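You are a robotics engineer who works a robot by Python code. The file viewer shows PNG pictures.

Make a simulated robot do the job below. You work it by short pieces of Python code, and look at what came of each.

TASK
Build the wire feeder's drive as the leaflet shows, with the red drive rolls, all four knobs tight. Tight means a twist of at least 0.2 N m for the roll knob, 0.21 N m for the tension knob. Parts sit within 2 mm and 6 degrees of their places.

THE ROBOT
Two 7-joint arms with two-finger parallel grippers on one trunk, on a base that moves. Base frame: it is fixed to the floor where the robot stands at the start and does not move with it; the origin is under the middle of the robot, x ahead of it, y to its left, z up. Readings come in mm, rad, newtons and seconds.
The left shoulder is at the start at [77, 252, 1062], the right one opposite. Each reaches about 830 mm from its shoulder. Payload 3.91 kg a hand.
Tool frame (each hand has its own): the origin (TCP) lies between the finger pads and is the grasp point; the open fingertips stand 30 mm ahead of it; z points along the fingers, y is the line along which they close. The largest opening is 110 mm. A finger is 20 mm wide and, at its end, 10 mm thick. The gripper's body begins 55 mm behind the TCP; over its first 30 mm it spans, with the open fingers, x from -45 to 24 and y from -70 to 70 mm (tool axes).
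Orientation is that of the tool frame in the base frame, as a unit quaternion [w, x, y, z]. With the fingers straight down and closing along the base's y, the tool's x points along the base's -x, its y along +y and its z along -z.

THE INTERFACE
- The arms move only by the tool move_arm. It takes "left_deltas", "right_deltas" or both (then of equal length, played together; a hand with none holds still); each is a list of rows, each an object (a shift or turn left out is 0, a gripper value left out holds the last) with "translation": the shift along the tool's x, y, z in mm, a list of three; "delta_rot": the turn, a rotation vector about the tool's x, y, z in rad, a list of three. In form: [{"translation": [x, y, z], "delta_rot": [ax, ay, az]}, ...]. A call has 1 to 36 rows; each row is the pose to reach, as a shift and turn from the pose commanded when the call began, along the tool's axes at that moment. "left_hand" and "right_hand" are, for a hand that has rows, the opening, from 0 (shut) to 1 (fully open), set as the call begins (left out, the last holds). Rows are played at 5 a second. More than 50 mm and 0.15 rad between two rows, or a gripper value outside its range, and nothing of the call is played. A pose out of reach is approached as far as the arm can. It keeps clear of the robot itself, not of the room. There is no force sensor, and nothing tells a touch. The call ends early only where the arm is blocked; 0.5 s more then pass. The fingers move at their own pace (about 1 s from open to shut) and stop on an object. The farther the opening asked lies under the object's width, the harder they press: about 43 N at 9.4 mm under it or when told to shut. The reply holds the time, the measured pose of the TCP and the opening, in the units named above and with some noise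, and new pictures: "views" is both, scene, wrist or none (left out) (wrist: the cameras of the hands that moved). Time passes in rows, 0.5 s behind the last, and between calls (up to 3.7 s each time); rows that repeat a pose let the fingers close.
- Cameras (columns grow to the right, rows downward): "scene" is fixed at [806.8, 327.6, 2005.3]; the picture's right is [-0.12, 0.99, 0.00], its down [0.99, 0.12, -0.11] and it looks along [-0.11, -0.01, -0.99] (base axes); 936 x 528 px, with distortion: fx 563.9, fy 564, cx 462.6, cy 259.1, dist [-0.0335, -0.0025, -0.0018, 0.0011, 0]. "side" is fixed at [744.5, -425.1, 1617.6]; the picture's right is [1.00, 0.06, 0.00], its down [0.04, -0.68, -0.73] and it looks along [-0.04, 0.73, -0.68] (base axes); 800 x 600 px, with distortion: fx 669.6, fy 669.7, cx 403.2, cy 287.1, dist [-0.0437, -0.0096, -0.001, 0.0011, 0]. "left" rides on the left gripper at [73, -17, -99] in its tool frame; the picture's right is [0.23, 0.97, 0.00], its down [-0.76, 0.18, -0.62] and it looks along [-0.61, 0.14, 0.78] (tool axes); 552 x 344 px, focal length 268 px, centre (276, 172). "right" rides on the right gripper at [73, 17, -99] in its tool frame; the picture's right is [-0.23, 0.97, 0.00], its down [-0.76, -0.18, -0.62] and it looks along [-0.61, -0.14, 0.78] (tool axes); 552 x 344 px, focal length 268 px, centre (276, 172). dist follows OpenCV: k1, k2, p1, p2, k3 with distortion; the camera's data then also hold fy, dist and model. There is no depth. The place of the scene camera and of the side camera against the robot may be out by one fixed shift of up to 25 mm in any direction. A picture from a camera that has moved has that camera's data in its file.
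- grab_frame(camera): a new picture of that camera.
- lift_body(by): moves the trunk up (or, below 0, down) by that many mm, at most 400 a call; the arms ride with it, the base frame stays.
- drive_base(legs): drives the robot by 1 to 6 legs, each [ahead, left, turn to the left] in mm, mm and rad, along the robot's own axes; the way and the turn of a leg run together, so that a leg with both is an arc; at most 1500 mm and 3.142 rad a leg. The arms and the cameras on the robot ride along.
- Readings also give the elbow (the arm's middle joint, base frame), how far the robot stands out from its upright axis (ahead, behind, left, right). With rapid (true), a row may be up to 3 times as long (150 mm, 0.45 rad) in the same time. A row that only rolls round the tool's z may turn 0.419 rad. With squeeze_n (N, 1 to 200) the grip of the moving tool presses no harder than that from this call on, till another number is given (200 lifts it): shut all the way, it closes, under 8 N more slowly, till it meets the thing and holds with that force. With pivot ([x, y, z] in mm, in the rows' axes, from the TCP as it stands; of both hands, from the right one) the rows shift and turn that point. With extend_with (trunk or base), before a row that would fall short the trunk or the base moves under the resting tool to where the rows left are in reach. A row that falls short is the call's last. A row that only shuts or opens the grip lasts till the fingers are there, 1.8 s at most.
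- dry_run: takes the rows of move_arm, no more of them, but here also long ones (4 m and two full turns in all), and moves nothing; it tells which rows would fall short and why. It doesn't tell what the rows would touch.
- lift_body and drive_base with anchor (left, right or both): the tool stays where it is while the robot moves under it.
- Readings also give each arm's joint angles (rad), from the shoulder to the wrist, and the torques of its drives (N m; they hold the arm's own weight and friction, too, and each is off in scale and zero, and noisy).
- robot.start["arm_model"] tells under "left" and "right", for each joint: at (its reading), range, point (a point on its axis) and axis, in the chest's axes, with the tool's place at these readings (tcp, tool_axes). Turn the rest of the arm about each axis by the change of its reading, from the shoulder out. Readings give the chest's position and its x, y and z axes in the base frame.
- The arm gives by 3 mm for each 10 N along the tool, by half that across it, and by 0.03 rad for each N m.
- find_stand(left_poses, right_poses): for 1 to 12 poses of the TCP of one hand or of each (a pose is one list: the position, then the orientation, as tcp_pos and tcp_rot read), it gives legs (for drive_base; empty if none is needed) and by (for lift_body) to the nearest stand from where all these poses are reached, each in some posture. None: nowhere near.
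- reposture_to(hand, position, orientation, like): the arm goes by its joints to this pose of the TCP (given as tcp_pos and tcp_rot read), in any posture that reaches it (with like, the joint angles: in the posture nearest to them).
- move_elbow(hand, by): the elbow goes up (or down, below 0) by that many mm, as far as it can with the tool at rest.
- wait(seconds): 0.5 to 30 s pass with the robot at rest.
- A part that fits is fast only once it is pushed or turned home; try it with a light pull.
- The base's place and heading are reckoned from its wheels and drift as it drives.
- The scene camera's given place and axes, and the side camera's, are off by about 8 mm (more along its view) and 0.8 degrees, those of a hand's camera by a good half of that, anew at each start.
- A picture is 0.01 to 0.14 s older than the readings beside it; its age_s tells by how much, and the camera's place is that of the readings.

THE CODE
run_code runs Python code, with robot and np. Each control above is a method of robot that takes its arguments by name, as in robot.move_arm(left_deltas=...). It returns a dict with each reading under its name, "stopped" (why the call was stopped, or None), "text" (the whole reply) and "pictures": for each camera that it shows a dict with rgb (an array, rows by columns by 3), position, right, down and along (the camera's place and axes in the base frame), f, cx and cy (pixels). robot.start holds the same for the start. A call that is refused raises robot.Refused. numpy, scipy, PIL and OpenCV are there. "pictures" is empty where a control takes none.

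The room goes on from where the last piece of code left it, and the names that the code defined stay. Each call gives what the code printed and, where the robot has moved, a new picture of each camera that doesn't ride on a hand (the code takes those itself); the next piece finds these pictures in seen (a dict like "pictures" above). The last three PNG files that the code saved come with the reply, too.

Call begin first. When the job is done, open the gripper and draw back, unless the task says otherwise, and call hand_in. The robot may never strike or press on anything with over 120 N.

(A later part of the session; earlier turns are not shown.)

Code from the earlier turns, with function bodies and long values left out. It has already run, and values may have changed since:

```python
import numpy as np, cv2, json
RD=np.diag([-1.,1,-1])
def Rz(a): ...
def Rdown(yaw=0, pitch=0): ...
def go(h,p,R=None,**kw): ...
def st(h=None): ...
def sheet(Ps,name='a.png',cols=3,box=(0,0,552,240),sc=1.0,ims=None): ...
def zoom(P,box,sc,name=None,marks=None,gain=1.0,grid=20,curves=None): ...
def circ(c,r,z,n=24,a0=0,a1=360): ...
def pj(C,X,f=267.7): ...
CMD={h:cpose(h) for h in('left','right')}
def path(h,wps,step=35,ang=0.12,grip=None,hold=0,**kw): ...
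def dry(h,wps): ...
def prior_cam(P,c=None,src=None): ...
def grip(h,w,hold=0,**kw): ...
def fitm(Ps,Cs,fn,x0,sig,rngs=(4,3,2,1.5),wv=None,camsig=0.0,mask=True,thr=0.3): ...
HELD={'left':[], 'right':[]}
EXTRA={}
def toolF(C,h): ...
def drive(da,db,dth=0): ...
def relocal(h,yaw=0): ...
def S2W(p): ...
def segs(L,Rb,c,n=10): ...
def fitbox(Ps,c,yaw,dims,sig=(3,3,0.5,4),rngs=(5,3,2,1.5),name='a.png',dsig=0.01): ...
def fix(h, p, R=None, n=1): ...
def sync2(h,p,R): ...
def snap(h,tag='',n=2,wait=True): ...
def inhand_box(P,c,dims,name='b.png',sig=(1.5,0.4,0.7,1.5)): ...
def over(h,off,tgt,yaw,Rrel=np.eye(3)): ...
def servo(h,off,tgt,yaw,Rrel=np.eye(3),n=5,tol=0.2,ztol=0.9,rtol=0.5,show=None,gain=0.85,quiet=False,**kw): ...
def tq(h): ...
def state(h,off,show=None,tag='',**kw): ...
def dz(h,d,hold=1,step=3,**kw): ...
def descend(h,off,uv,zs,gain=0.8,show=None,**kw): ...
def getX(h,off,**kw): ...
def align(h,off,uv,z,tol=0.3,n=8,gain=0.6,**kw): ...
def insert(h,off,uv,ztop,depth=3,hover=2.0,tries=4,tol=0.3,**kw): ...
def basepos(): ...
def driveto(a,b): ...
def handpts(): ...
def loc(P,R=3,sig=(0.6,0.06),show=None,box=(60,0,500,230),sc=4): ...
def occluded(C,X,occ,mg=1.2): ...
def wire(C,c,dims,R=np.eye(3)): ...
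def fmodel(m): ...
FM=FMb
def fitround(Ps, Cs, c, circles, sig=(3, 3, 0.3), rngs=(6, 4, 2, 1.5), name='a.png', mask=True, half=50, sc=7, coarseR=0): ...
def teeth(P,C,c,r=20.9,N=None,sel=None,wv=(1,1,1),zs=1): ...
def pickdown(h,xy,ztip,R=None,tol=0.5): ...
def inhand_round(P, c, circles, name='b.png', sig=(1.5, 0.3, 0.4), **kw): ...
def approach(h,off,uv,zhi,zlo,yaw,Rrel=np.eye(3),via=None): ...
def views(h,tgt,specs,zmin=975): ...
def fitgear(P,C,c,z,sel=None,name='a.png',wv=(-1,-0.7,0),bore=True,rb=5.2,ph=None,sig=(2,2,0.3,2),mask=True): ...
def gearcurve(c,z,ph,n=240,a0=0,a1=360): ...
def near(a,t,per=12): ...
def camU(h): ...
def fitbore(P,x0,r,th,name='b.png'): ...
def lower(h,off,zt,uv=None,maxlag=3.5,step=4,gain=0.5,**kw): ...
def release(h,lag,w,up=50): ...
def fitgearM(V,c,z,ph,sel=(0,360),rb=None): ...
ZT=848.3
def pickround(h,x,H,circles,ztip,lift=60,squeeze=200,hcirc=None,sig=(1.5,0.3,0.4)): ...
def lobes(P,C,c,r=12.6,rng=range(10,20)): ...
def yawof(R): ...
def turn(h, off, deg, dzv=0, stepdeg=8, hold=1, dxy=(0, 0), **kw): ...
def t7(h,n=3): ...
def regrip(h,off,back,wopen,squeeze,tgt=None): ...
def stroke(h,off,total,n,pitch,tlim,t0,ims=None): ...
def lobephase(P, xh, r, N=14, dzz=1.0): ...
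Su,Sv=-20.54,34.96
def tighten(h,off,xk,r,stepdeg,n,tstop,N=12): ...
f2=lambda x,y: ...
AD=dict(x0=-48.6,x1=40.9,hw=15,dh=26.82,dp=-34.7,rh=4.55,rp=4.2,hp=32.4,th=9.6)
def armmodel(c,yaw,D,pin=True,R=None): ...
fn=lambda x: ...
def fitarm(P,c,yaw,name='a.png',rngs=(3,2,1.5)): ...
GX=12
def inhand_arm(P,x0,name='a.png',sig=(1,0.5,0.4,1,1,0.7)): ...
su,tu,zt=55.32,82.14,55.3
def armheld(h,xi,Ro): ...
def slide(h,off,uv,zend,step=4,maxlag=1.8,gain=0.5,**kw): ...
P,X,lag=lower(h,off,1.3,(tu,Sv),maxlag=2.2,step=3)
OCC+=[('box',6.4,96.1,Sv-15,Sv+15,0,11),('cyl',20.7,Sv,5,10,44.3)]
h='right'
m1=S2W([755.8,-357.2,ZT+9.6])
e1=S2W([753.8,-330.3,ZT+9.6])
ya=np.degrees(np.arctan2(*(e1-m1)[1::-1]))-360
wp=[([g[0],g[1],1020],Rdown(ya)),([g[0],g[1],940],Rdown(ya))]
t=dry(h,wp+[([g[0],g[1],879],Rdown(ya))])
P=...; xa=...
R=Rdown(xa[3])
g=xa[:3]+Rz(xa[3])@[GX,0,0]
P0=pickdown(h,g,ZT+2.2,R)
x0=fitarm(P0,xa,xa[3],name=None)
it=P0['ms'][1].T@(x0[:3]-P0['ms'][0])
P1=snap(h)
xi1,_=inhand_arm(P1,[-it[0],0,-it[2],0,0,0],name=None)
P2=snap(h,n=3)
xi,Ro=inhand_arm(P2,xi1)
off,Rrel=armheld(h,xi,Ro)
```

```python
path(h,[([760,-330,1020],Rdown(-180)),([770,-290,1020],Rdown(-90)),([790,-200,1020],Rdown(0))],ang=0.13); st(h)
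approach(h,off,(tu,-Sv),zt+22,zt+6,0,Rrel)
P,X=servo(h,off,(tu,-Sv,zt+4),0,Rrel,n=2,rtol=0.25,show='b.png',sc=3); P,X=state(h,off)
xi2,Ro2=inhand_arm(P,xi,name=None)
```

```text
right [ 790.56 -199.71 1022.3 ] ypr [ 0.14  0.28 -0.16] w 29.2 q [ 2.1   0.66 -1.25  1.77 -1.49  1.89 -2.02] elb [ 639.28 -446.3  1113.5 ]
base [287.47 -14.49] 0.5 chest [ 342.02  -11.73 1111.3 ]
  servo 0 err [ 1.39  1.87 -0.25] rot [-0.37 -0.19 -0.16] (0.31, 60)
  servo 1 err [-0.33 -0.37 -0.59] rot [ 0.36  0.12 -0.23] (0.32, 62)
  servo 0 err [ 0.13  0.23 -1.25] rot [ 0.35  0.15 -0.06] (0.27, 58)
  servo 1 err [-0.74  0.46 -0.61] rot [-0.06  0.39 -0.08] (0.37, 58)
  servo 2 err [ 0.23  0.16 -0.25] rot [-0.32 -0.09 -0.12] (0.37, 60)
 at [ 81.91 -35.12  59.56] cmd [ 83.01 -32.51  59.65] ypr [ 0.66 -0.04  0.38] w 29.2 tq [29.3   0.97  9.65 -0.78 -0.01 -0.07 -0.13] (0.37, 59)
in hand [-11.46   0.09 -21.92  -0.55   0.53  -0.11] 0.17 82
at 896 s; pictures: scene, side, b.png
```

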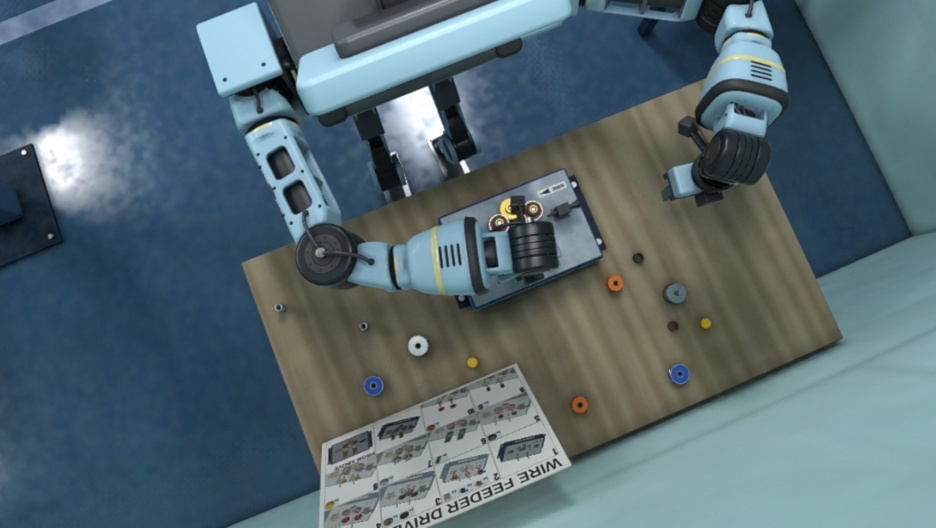

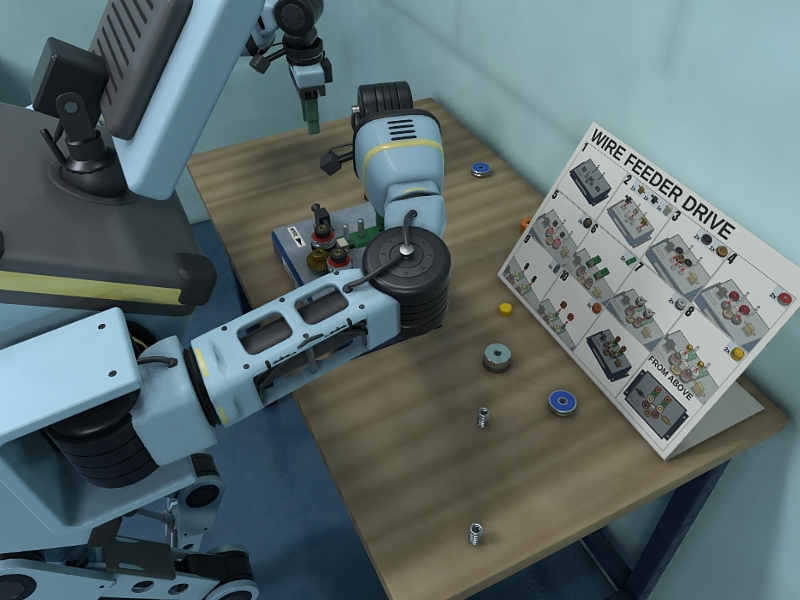

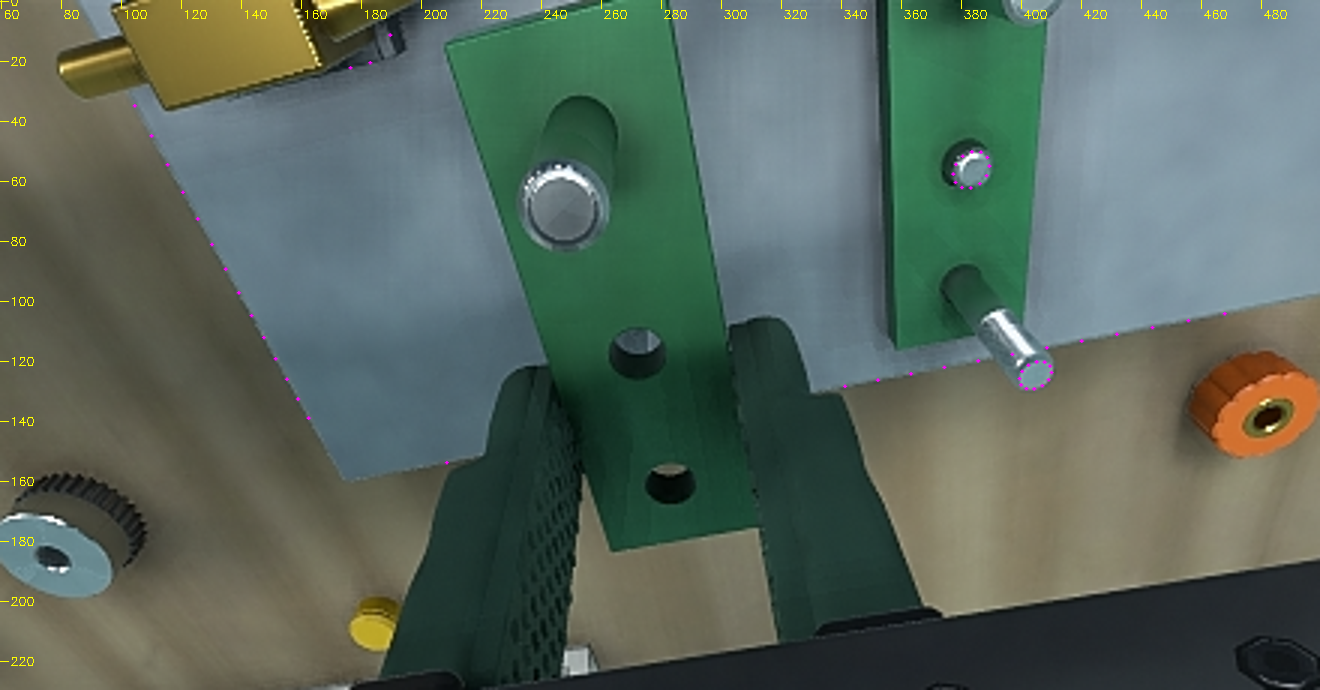

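```python
ok,P,X=insert(h,off,(tu,-Sv),zt,depth=3,hover=2.5,tol=0.4,tries=3); print(ok)
xi2,Ro2=inhand_arm(P,xi,name=None)
if ok and abs(xi2[4])<2:
    ok,P,X,lag=slide(h,off,(tu,-Sv),19,step=4.5,maxlag=2.2); print(ok)
    xi2,Ro2=inhand_arm(P,xi); P,X=state(h,off)
    p,R=toolF(P['C'],h); print('mid hole',p+R@(RD@(xi2[:3]+Ro2@[0,0,-9.6])),'end',p+R@(RD@(xi2[:3]+Ro2@[AD['dh'],0,-9.6])))
```

```text
aligned 1 [ 82.37 -35.18  58.09] err [-0.23  0.22 -0.29] (0.37, 57)
  try 0 [ 82.49 -34.19  52.35] lag 0.05 tq [29.3   0.58 10.23 -0.58 -0.13 -0.34 -0.03]
True
in hand [-11.44   0.09 -21.87  -0.56   0.55  -0.08] 0.19 81
  z [ 82.21 -35.55  47.94] lag 0.1 tq [28.42 -0.27  9.65 -0.58 -0.13 -0.18 -0.07] w 29.2 (0.43, 55)
  z [ 82.39 -35.4   43.16] lag -0.2 tq [29.22  0.56  9.78 -0.01 -0.08 -0.21  0.03] w 29.2 (0.36, 59)
  z [ 82.68 -34.78  38.95] lag 0.1 tq [28.76  0.    9.88 -0.43 -0.09 -0.18 -0.04] w 29.2 (0.38, 60)
  z [ 81.44 -35.36  31.53] lag -2.8 tq [26.36  0.77  9.39 -0.73  0.   -0.09 -0.06] w 29.2 (0.32, 60)
  z [ 81.74 -35.06  29.94] lag 0.1 tq [28.86  0.27  9.57 -1.55 -0.05 -0.2  -0.07] w 29.2 (0.33, 59)
  z [ 81.88 -34.95  25.04] lag -0.3 tq [28.89  0.62  9.45 -0.91 -0.08 -0.14 -0.02] w 29.2 (0.36, 64)
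  z [ 82.19 -35.03  21.22] lag 0.4 tq [29.19  1.12  9.75 -0.79 -0.04 -0.15 -0.03] w 29.2 (0.36, 63)
  z [ 82.49 -34.8   18.7 ] lag -0.3 tq [29.28  0.68  9.9  -1.65 -0.63 -0.07 -0.09] w 29.2 (0.35, 64)
True
in hand [-11.49  -0.03 -21.96  -0.69   0.21  -0.22] 0.21 80
 at [ 82.49 -34.8   18.7 ] cmd [ 83.19 -32.09  18.77] ypr [ 0.62  0.4  -0.08] w 29.2 tq [29.28  0.68  9.9  -1.65 -0.63 -0.07 -0.09] (0.35, 64)
mid hole [ 55.5  -35.04  19.2 ] end [ 82.35 -35.08  18.91]
at 904 s; pictures: scene, side, a.png
```

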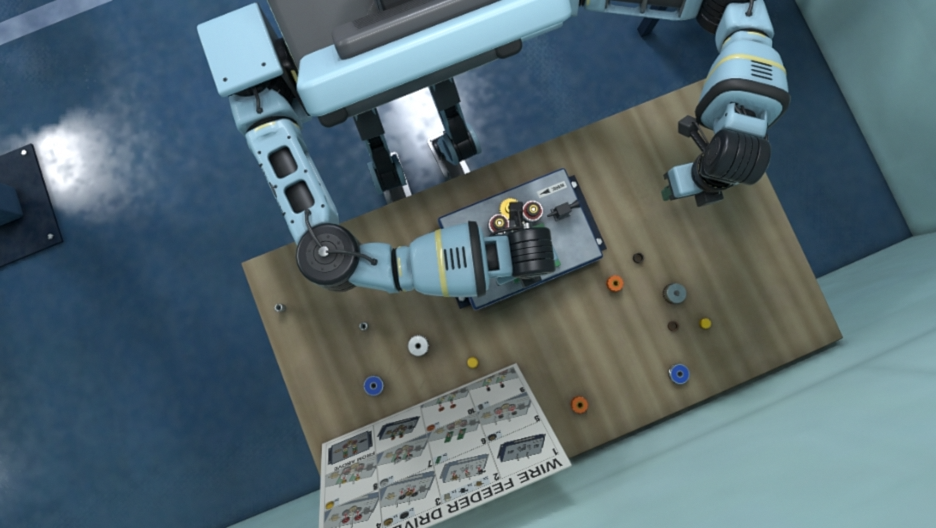

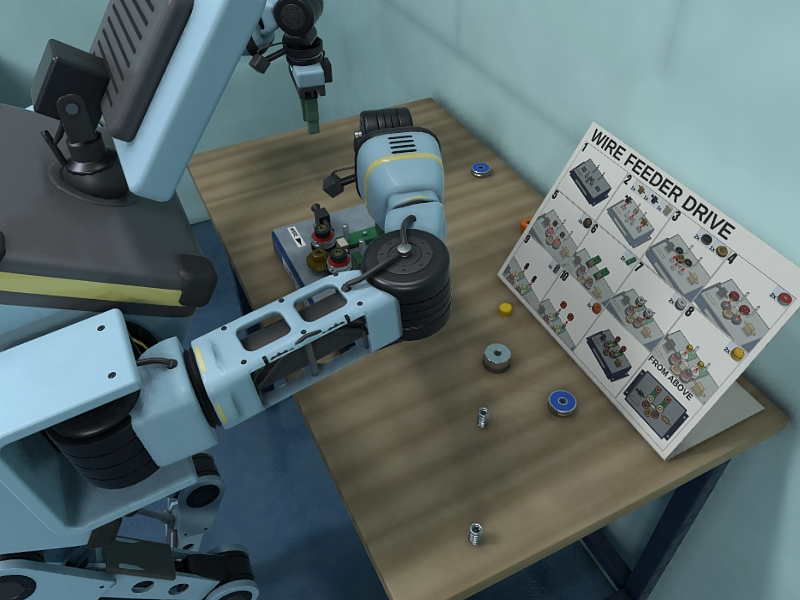

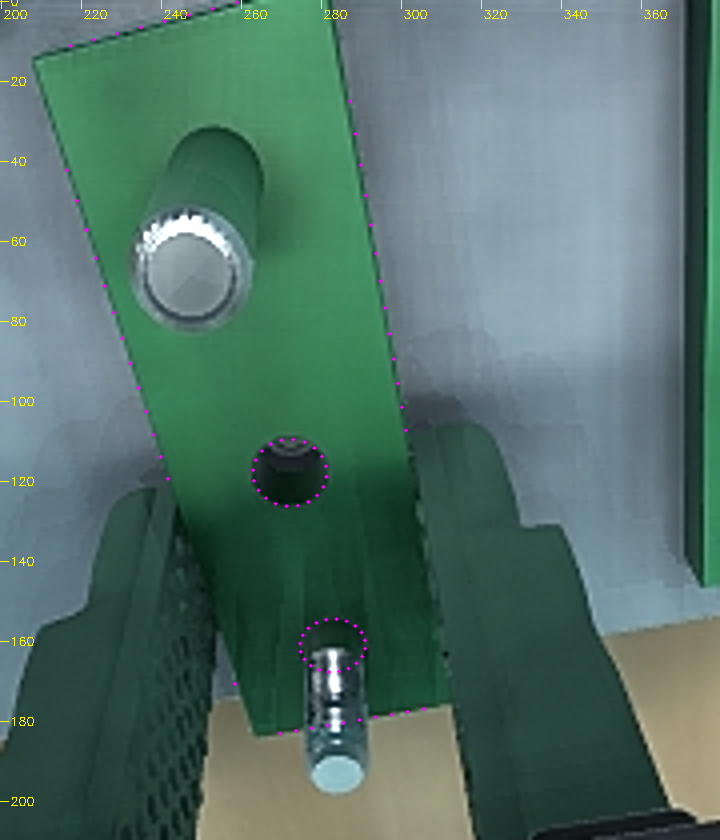

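```python
P,X,lag=lower(h,off,1.3,(tu,-Sv),maxlag=2.4,step=3.5); xi2,Ro2=inhand_arm(P,xi,name=None)
if X[2]<2.2 and abs(xi2[4])<2:
    release(h,lag,42,up=85)
    OCC+=[('box',6.4,96.1,-Sv-15,-Sv+15,0,11),('cyl',20.7,-Sv,5,10,44.3)]
    V=views(h,(30,0,20),[(0,-10,215),(-60,-10,215),(50,-10,215),(-120,-10,215)])
    sheet(V,'a.png',cols=2,box=(76,0,476,240),sc=2); print([P['id'] for P in V],[P['fit'][1:] for P in V])
```

```text
z [ 82.33 -34.89  15.9 ] lag 0.7 tq [29.55  0.88  9.82 -1.05 -0.13 -0.18  0.01] w 29.2 (0.28, 61)
  z [ 82.29 -34.41  13.04] lag 1.3 tq [28.63  0.45  9.72 -0.61 -0.14 -0.26 -0.08] w 29.2 (0.38, 59)
  z [ 82.32 -35.59   8.13] lag -0.1 tq [29.35  0.33  9.97 -0.93 -0.11 -0.12 -0.03] w 29.2 (0.36, 40)
  z [ 81.85 -35.34   5.27] lag 0.6 tq [28.95 -0.18 10.09 -1.17 -0.06 -0.13  0.  ] w 29.2 (0.44, 45)
  z [ 81.51 -34.4    1.71] lag 0.5 tq [27.59 -0.3   9.68 -0.68  0.16 -0.39 -0.05] w 29.2 (0.45, 47)
  z [ 81.44 -34.43   1.53] lag 1.8 tq [27.03  0.02  8.67 -0.05 -0.01 -0.23 -0.04] w 29.2 (0.42, 47)
  z [ 81.43 -34.41   1.53] lag 3.3 tq [24.56 -0.64  7.24 -0.49  0.02 -0.1  -0.06] w 29.2 (0.43, 47)
in hand [-11.53   0.17 -21.9   -0.3    0.31  -0.31] 0.21 69
[556, 557, 558, 559] [(0.3, 77), (0.29, 72), (0.31, 141), (0.32, 108)]
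at 927 s; pictures: scene, side, a.png
```

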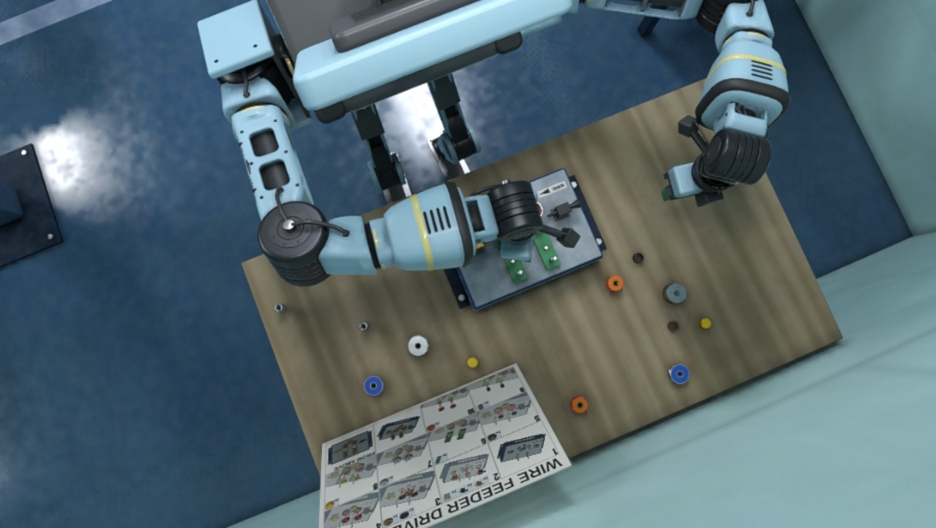

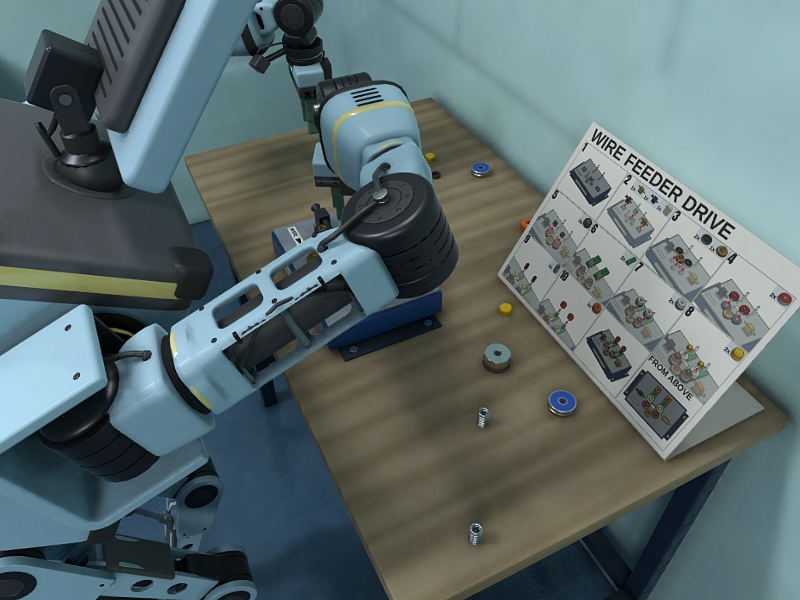

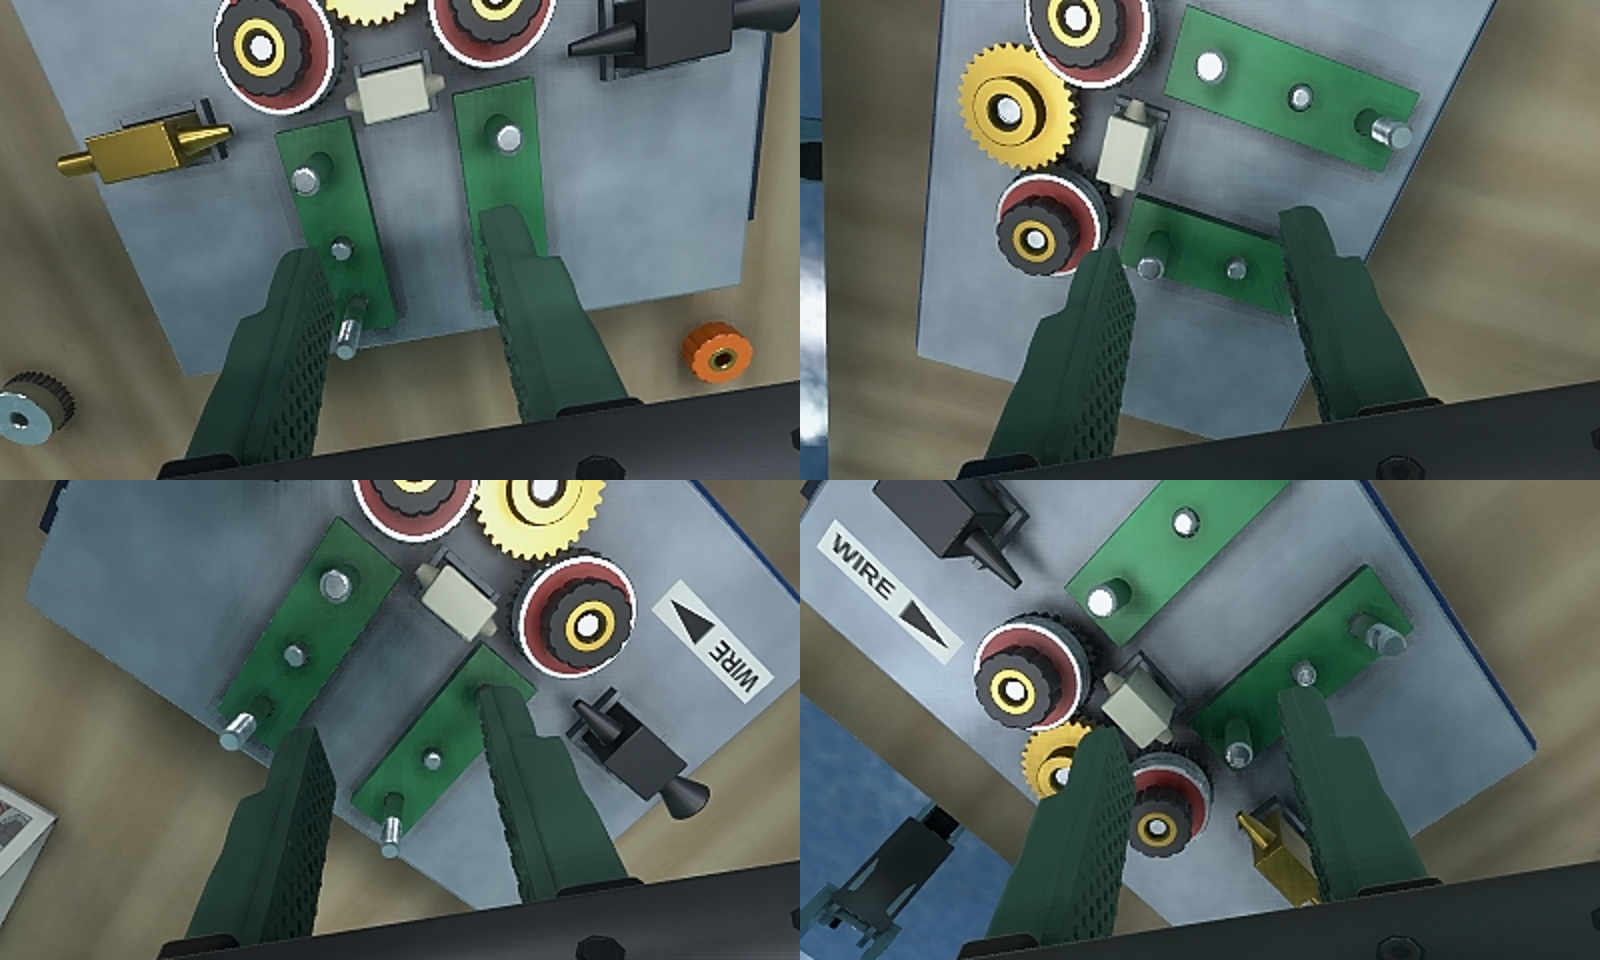

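```python
print(list(EXTRA.keys()), list(fmodel(FM).keys()))
def fitarmF(V,sg):
    fn=lambda x:armmodel(x[:3],x[3],dict(AD,hp=x[4]))
    def fn2(x):
        M=fn(x); keep=np.r_[0:68,108:128]; return [m[keep] for m in M]
    x,e,n=fitm(V,[P['C'] for P in V],fn2,[su,sg*Sv,10.9,0,33.3],[1,1,1,1,1],rngs=(2,1.5,1.2))
    pin=x[:3]+Rz(x[3])@[AD['dp'],0,x[4]]
    fp=lambda y:circ(y[:2],4.75,y[2],32)
    y,e2,n2=fitm(V,[P['C'] for P in V],fp,pin,[1,1,1],rngs=(2,1.5,1.2))
    print(sg,x,e,n,'pin',pin,'pin alone',y,e2,n2); return x,pin,y,fn2
AR={sg:fitarmF(V,sg) for sg in(-1,1)}
P=V[2]; zoom(P,(160,0,400,200),5,'a.png',marks=np.vstack([pj(P['C'],AR[s][3](AR[s][0])[0]) for s in(-1,1)]),gain=1.3)
for s in(-1,1):
    for P in V: print(s,P['id'],teeth(P,P['C'],[Su,s*Sv,20.5],21,30,sel=(-50,50),wv=(-1,-1,-1)))
```

```text
[] ['mout', 'min', 'oout', 'oin', 'iout', 'iin', 'bL', 'SL', 'sL', 'tL', 'bR', 'SR', 'sR', 'tR', 'bP', 'P', 'plate', 'label']
-1 [ 55.21 -34.49  11.35   0.35  32.69] 0.22 212 pin [ 20.61 -34.7   44.04] pin alone [ 20.69 -34.56  44.02] 0.24 100
1 [55.65 35.26 10.25 -0.28 32.87] 0.18 197 pin [21.05 35.43 43.12] pin alone [21.22 35.24 43.42] 0.22 72
-1 556 (11.671272132059238, 0.5709138842801227)
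-1 557 (9.220414238723912, 0.5732043516702806)
-1 558 (0.29430419058845775, 0.6911631939733864)
-1 559 (0.19730332935303352, 0.06690679078882991)
1 556 (2.987952584874896, 0.19995851812827806)
1 557 (8.70102694449693, 0.1849800917726561)
1 558 (5.490114044150352, 0.18601005762624848)
1 559 (0.5688464126773701, 0.9210122929360138)
at 927 s; pictures: a.png
```

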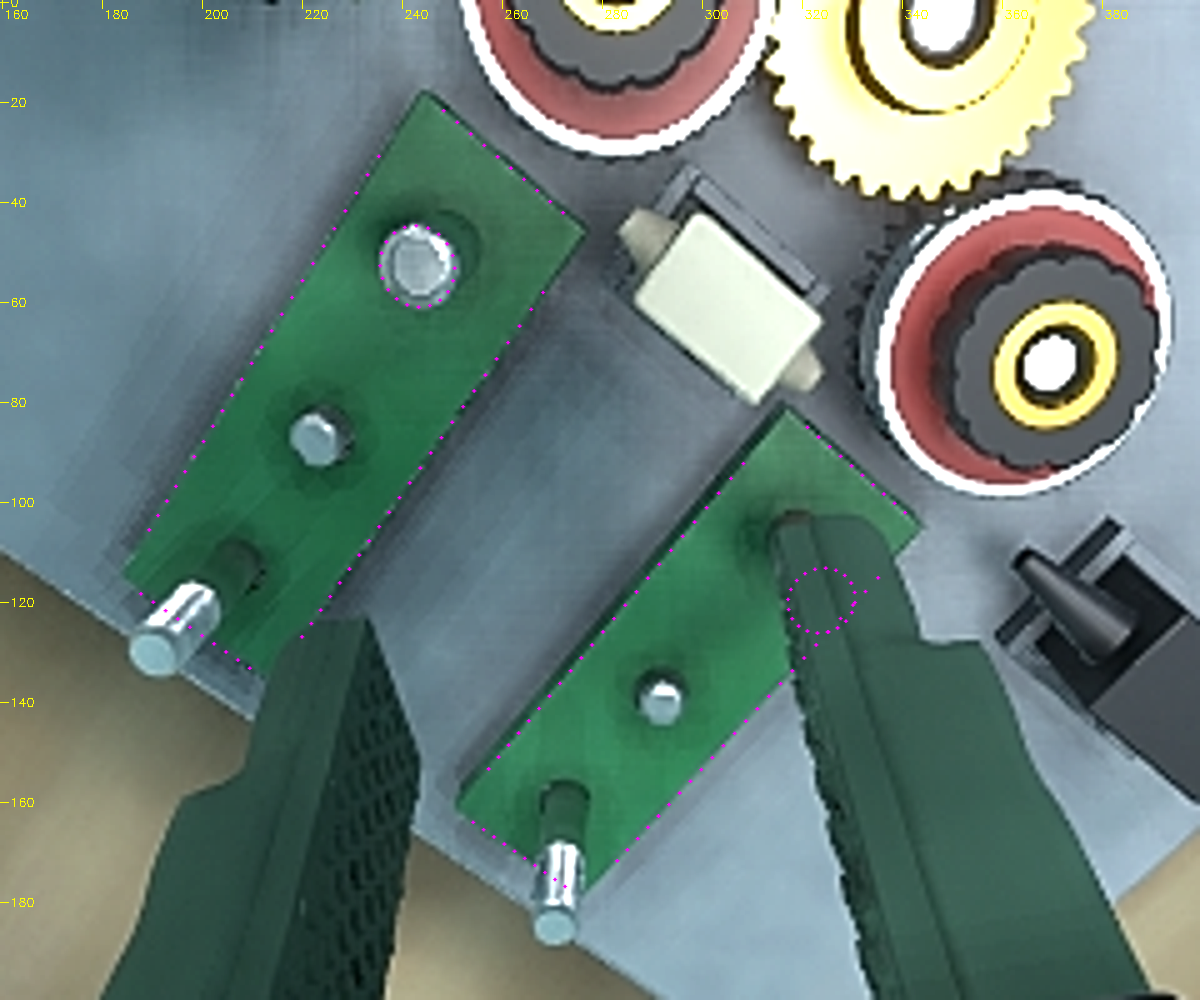

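```python
PIN={-1:(20.65,-34.65),1:(21.1,35.3)}; zP=43.7
V2=views(h,(0,0,20),[(-160,0,215),(-200,0,215),(-180,10,215)])
for s in(-1,1):
    for P in V2: print(s,P['id'],P['fit'][1:],teeth(P,P['C'],[Su,s*Sv,20.5],21,30,sel=(-55,55),wv=(-1,-1,-1)),teeth(P,P['C'],[Su,s*Sv,11],21,30,sel=(-55,55),wv=(-1,-1,-1)))
P=V2[-1]; zoom(P,(190,30,370,140),8,'a.png',curves=[pj(P['C'],gearcurve((Su,-Sv),20.5,11.6,300,-60,60)[0]),pj(P['C'],gearcurve((Su,Sv),20.5,5.2,300,-60,60)[0])],gain=1.8)
```

```text
-1 560 (0.34, 118) (9.331239834071836, 0.17157209635312287) (9.291511779043521, 0.25678208652321755)
-1 561 (0.35, 88) (7.739552974096667, 0.25089307794062016) (11.49026557544565, 0.1823868806337202)
-1 562 (0.31, 111) (5.783128784799446, 0.3002865061283501) (10.42820755172063, 0.41471456998291245)
1 560 (0.34, 118) (10.918283228888557, 0.5396897205291333) (11.956387996750275, 0.3969642061558779)
1 561 (0.35, 88) (9.20497459027247, 0.7040167000845379) (3.9933067945235985, 0.3408318258446088)
1 562 (0.31, 111) (4.870220050777934, 0.07785561123083753) (11.951108123247517, 0.1657405901914853)
at 932 s; pictures: scene, side, a.png
```

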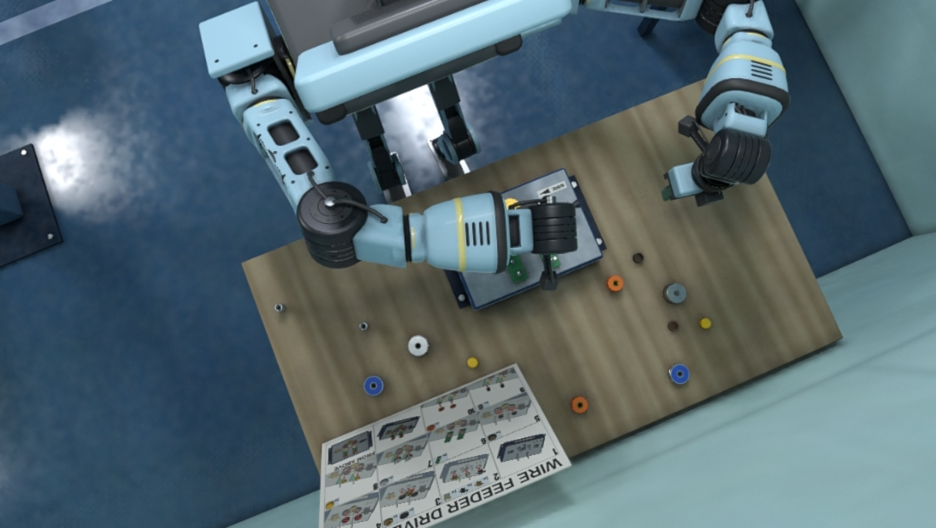

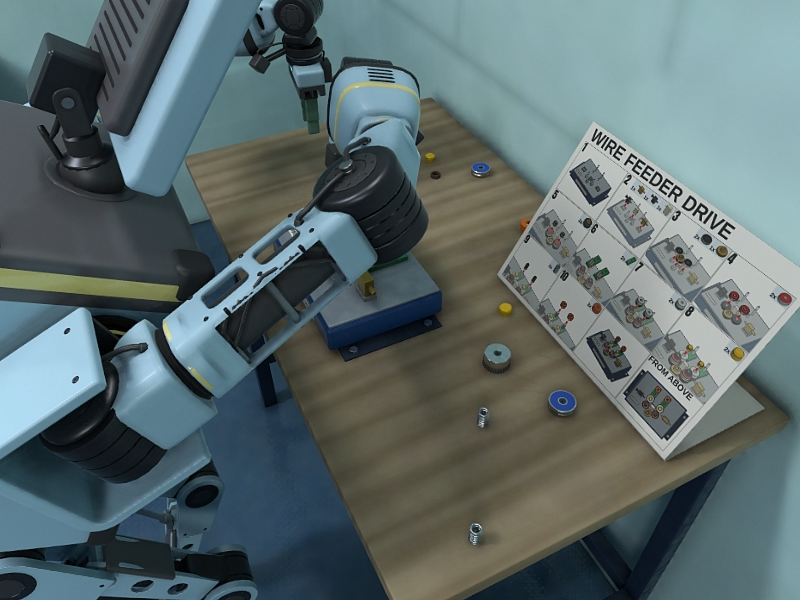

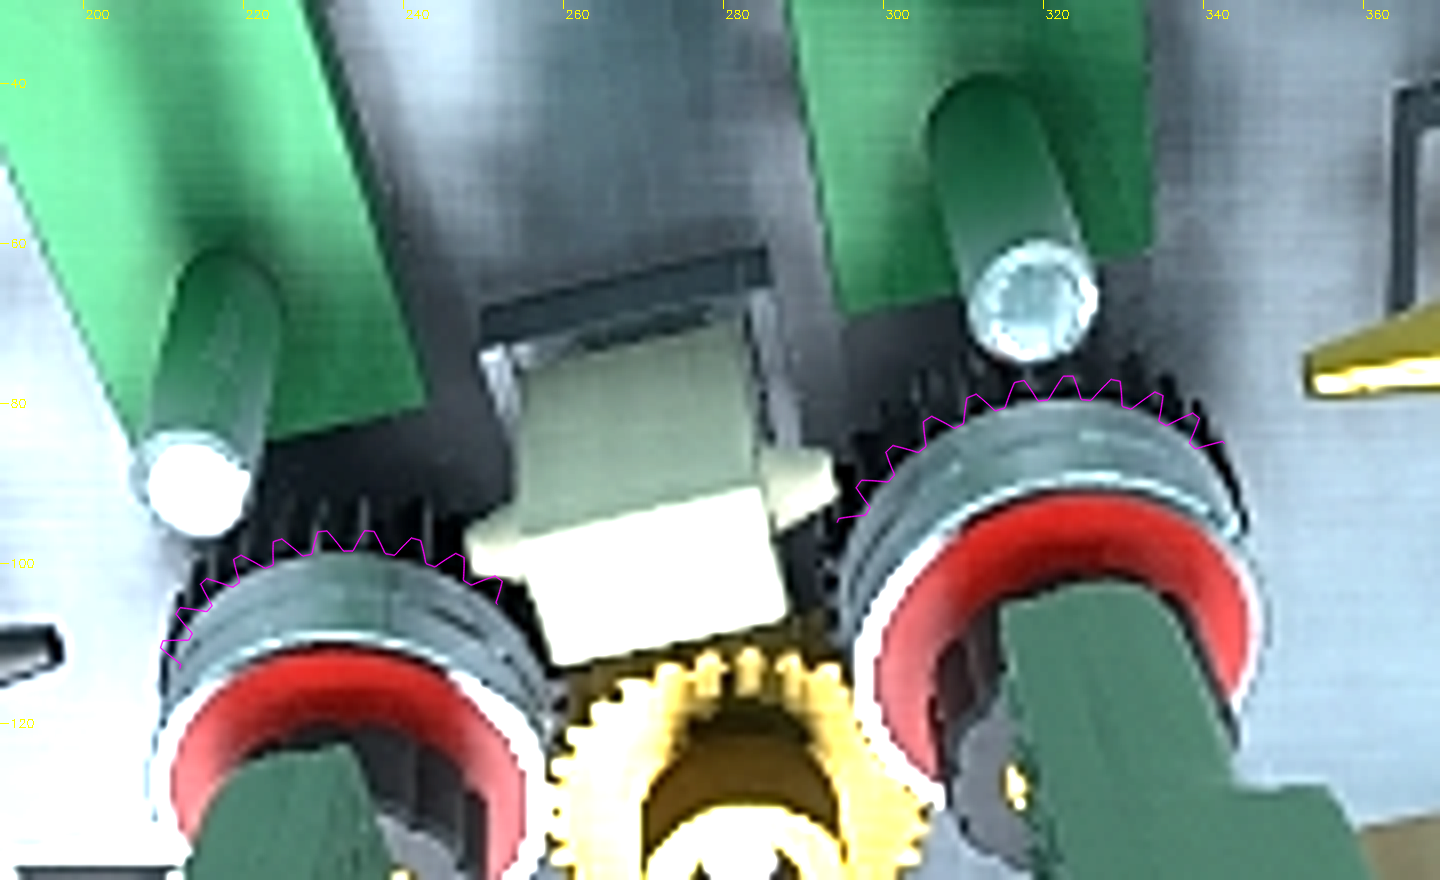

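```python
h='right'; x=S2W([870.8,-193.9,ZT+23]); print(x)
path(h,[([CMD[h][0][0],CMD[h][0][1],1030],None),([800,-80,1030],Rdown(-90)),([x[0],x[1],1000],Rdown(0))],ang=0.149)
grip(h,56); fix(h,[x[0],x[1],925],Rdown(0))
P=snap(h); PR=[(19.6,0,None),(5.5,0,None)]
xp=fitround([P],[prior_cam(P)],x,PR,coarseR=5,sig=(3,3,1))
print(teeth(P,prior_cam(P),[xp[0],xp[1],ZT+9.6],21,30,sel=(130,230),wv=(-1,-1,-1)),teeth(P,prior_cam(P),[xp[0],xp[1],ZT],21,30,sel=(130,230),wv=(-1,-1,-1)))
```

```text
[ 868.66 -196.91  871.3 ]
round [ 868.97 -196.27  871.8 ] 0.32 68
(2.0962883339702594, 1.1015264714504538) (8.364774606333656, 0.628288331855554)
at 941 s; pictures: scene, side, a.png
```

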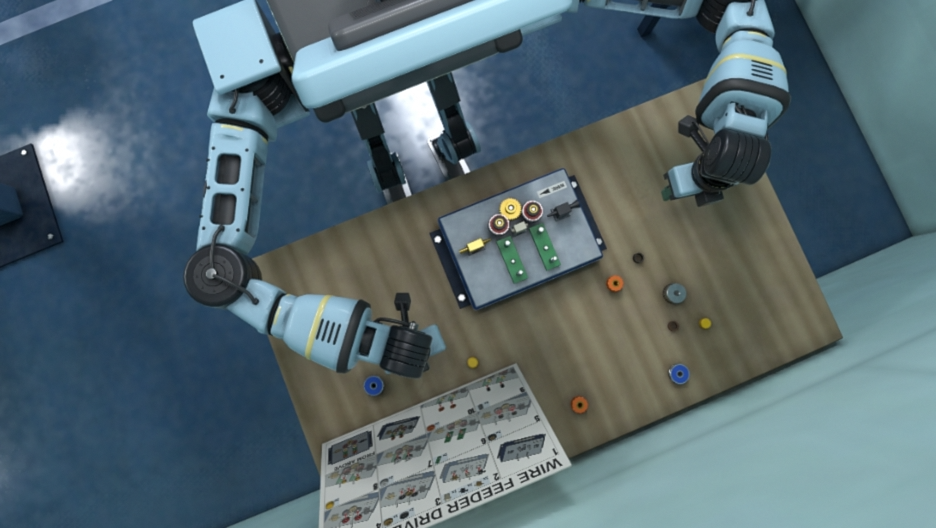

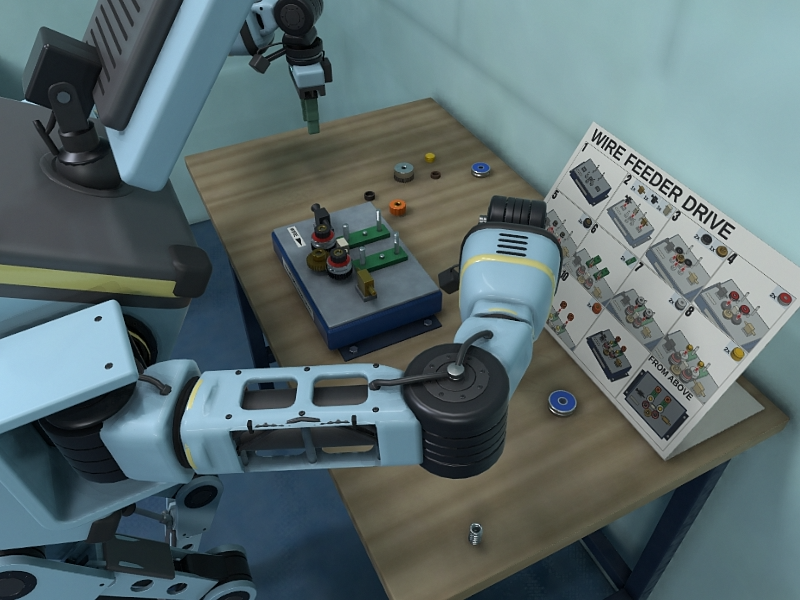

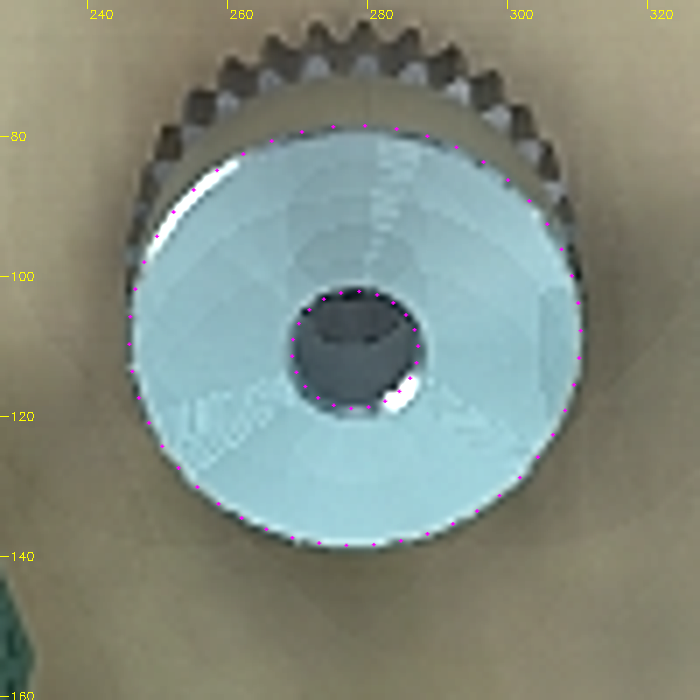

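```python
PR=[(19.35,0,(1,1,1)),(5.8,0,(-1,-1,-1))]; HP=23.2
xh,P2=pickround(h,xp,HP,PR,12.0,lift=90); off=xh+[0,0,HP]; xph=xh.copy()
HELD[h]=[('tcyl',xh[0],0,20,xh[2],xh[2]+HP),('tcyl',xh[0],0,21.8,xh[2]+HP-9.6,xh[2]+HP)]
def pphase(P,xh):
    c=RD@xh; C=camU(P['hand'])
    return teeth(P,C,[c[0],c[1],c[2]-HP+9.6],20.8,30,sel=(130,230),wv=(1,1,1)),teeth(P,C,[c[0],c[1],c[2]-HP],21,30,sel=(130,230),wv=(-1,-1,-1))
print(off,pphase(P2,xh),yawof(P2['ms'][1]))
```

```text
pickdown err [1.22 0.47 0.51]
round [ 868.86 -195.98  871.67] 0.45 60
in tool [ 1.37 -0.22 19.14]
round [ 868.62 -196.35  872.01] 0.44 68
in tool [ 0.28  0.63 18.28]
w 38.8 [ 868.86 -196.92  890.34]
w 38.8
round [-0.52  0.14 18.67] 0.23 42
ztop 18.81756976544664
[-0.52  0.14 41.87] ((8.6011506291661, 0.34657870018345993), (9.198688956070654, 1.04102902594616)) -0.02932072277685334
at 947 s; pictures: scene, side, b.png
```

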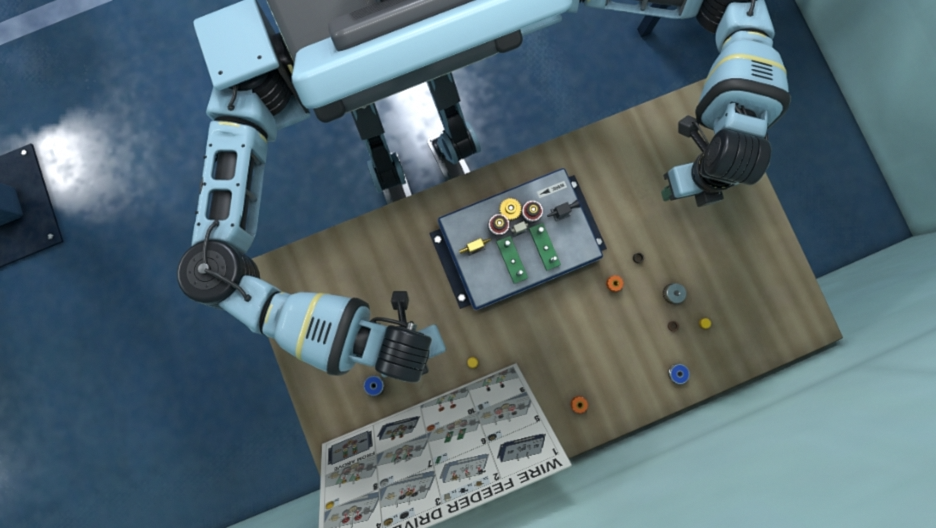

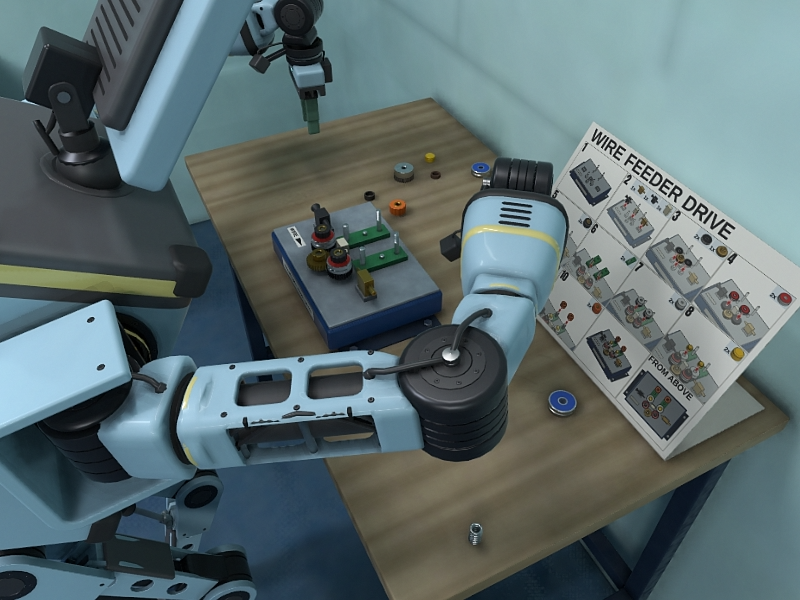

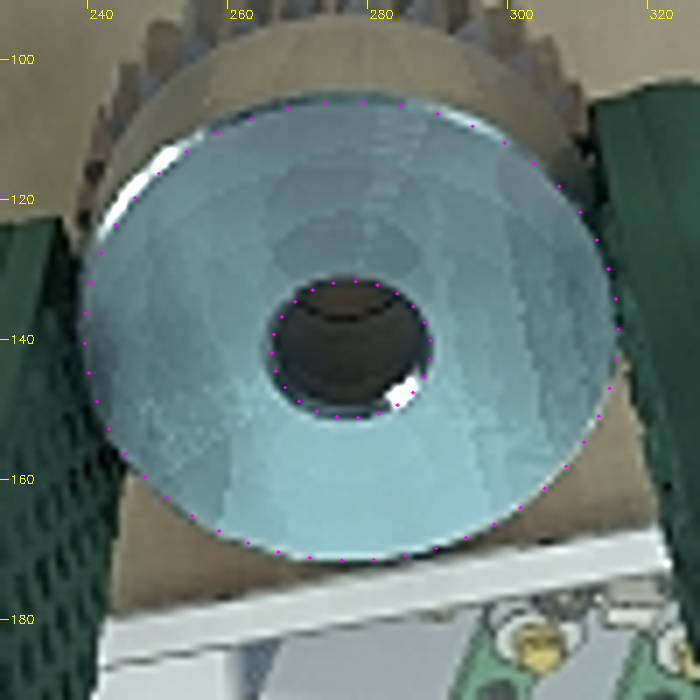

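```python
uv=PIN[-1]; yw=near(6-11.4-8.9,0); print(yw)
approach(h,off,uv,zP+25,zP+5,yw)
ok,P,X=insert(h,off,uv,zP,depth=4,hover=2.5,tol=0.35,show='a.png',sc=3); print(ok)
```

```text
-2.3000000000000007
  servo 0 err [-0.3   0.39 -0.07] rot [ 0.19 -0.13  0.03] (0.27, 92)
  servo 1 err [-0.84 -0.52 -0.4 ] rot [ 0.17 -0.19  0.04] (0.24, 91)
  aligned 4 [ 20.68 -34.35  46.77] err [-0.03 -0.3  -0.57] (0.3, 90)
  try 0 [ 20.03 -33.86  39.21] lag -0.49 tq [27.91  0.83 10.98 -0.83  0.2  -0.23 -0.01]
True
at 955 s; pictures: scene, side, a.png
```

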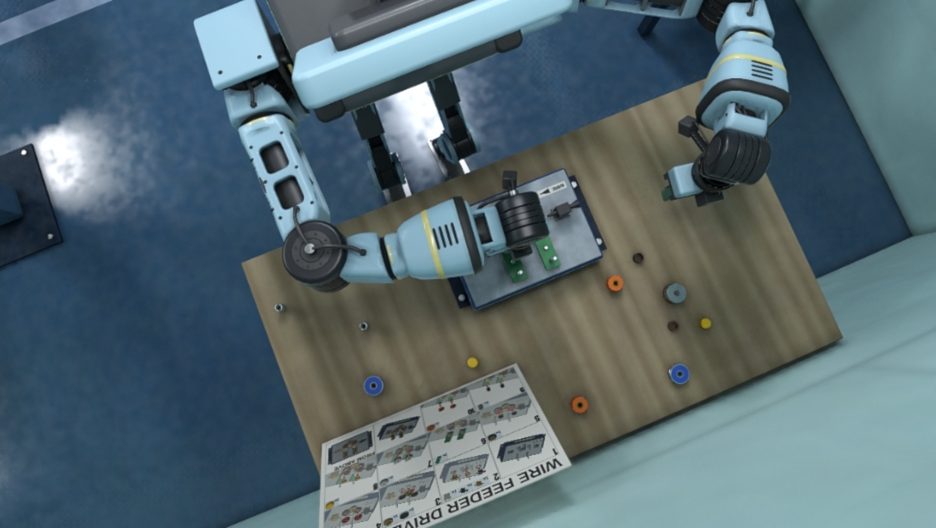

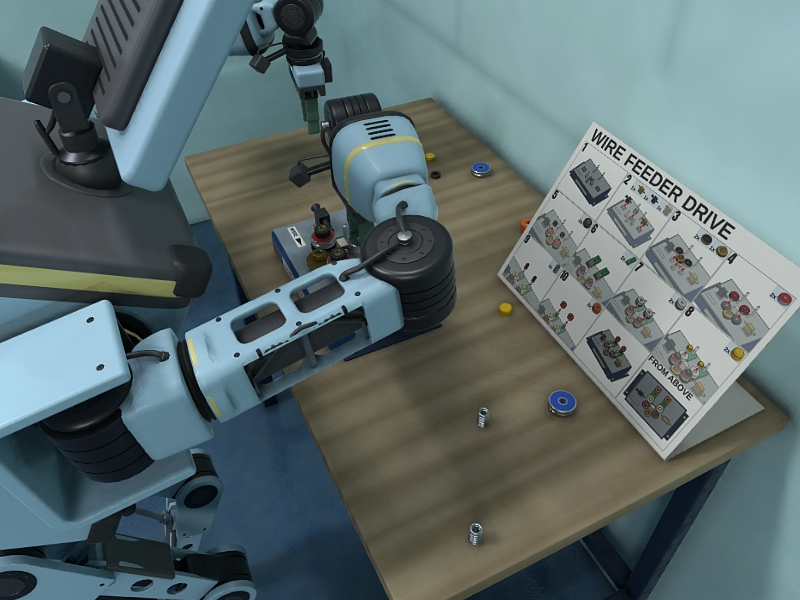

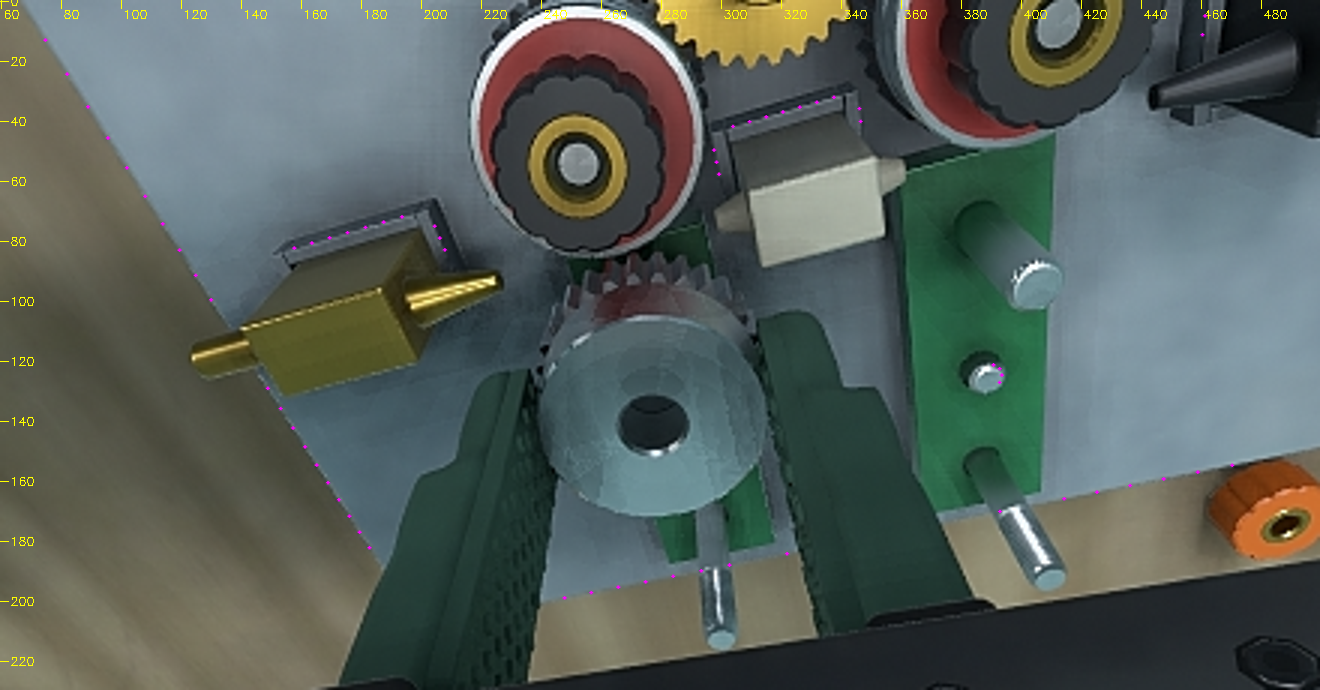

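```python
P,X,lag=lower(h,off,10.9,uv,maxlag=2.4,step=3.5); zoom(P,(190,10,380,200),5,'a.png',gain=1.6)
print(inhand_round(P,xph,PR,name=None,rngs=(3,2,1.5)))
```

```text
z [ 20.05 -33.88  35.07] lag -0.6 tq [27.25  0.13 10.51 -0.89  0.28 -0.27  0.03] w 38.8 (0.36, 69)
  z [ 20.04 -33.63  31.96] lag -0.3 tq [28.1   0.82 10.87 -1.09  0.02 -0.16 -0.01] w 38.8 (0.29, 65)
  z [ 20.96 -33.94  28.65] lag -0.1 tq [28.69  1.08 11.41 -1.28 -0.13 -0.04 -0.06] w 38.8 (0.32, 65)
  z [ 20.22 -35.59  24.43] lag -0.8 tq [27.83  1.01 10.89 -0.73 -0.03  0.01 -0.04] w 38.8 (0.35, 62)
  z [ 20.79 -34.75  21.79] lag 0.1 tq [28.2   0.38 10.86 -0.93 -0.13 -0.14  0.  ] w 38.8 (0.32, 59)
  z [ 21.04 -34.66  17.65] lag -0.6 tq [28.09  0.99 10.9  -0.58 -0.12 -0.21 -0.03] w 38.8 (0.32, 54)
  z [ 21.53 -34.52  13.74] lag -1.0 tq [28.26  0.65 11.11 -0.84 -0.06 -0.23  0.  ] w 38.8 (0.32, 48)
  z [ 21.13 -35.2   11.56] lag 0.3 tq [27.66  0.47 10.16 -0.87 -0.03  0.03 -0.03] w 38.8 (0.35, 45)
  z [ 20.95 -35.04  11.5 ] lag 1.8 tq [24.23 -0.15  8.79 -0.52  0.35 -0.18 -0.09] w 38.8 (0.35, 47)
  z [ 21.01 -35.09  11.41] lag 3.2 tq [23.27 -0.71  7.88 -0.32  0.35 -0.27 -0.06] w 38.8 (0.41, 47)
round [-0.45  0.05 18.56] 0.34 43
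[-0.45  0.05 18.56]
at 962 s; pictures: scene, side, a.png
```

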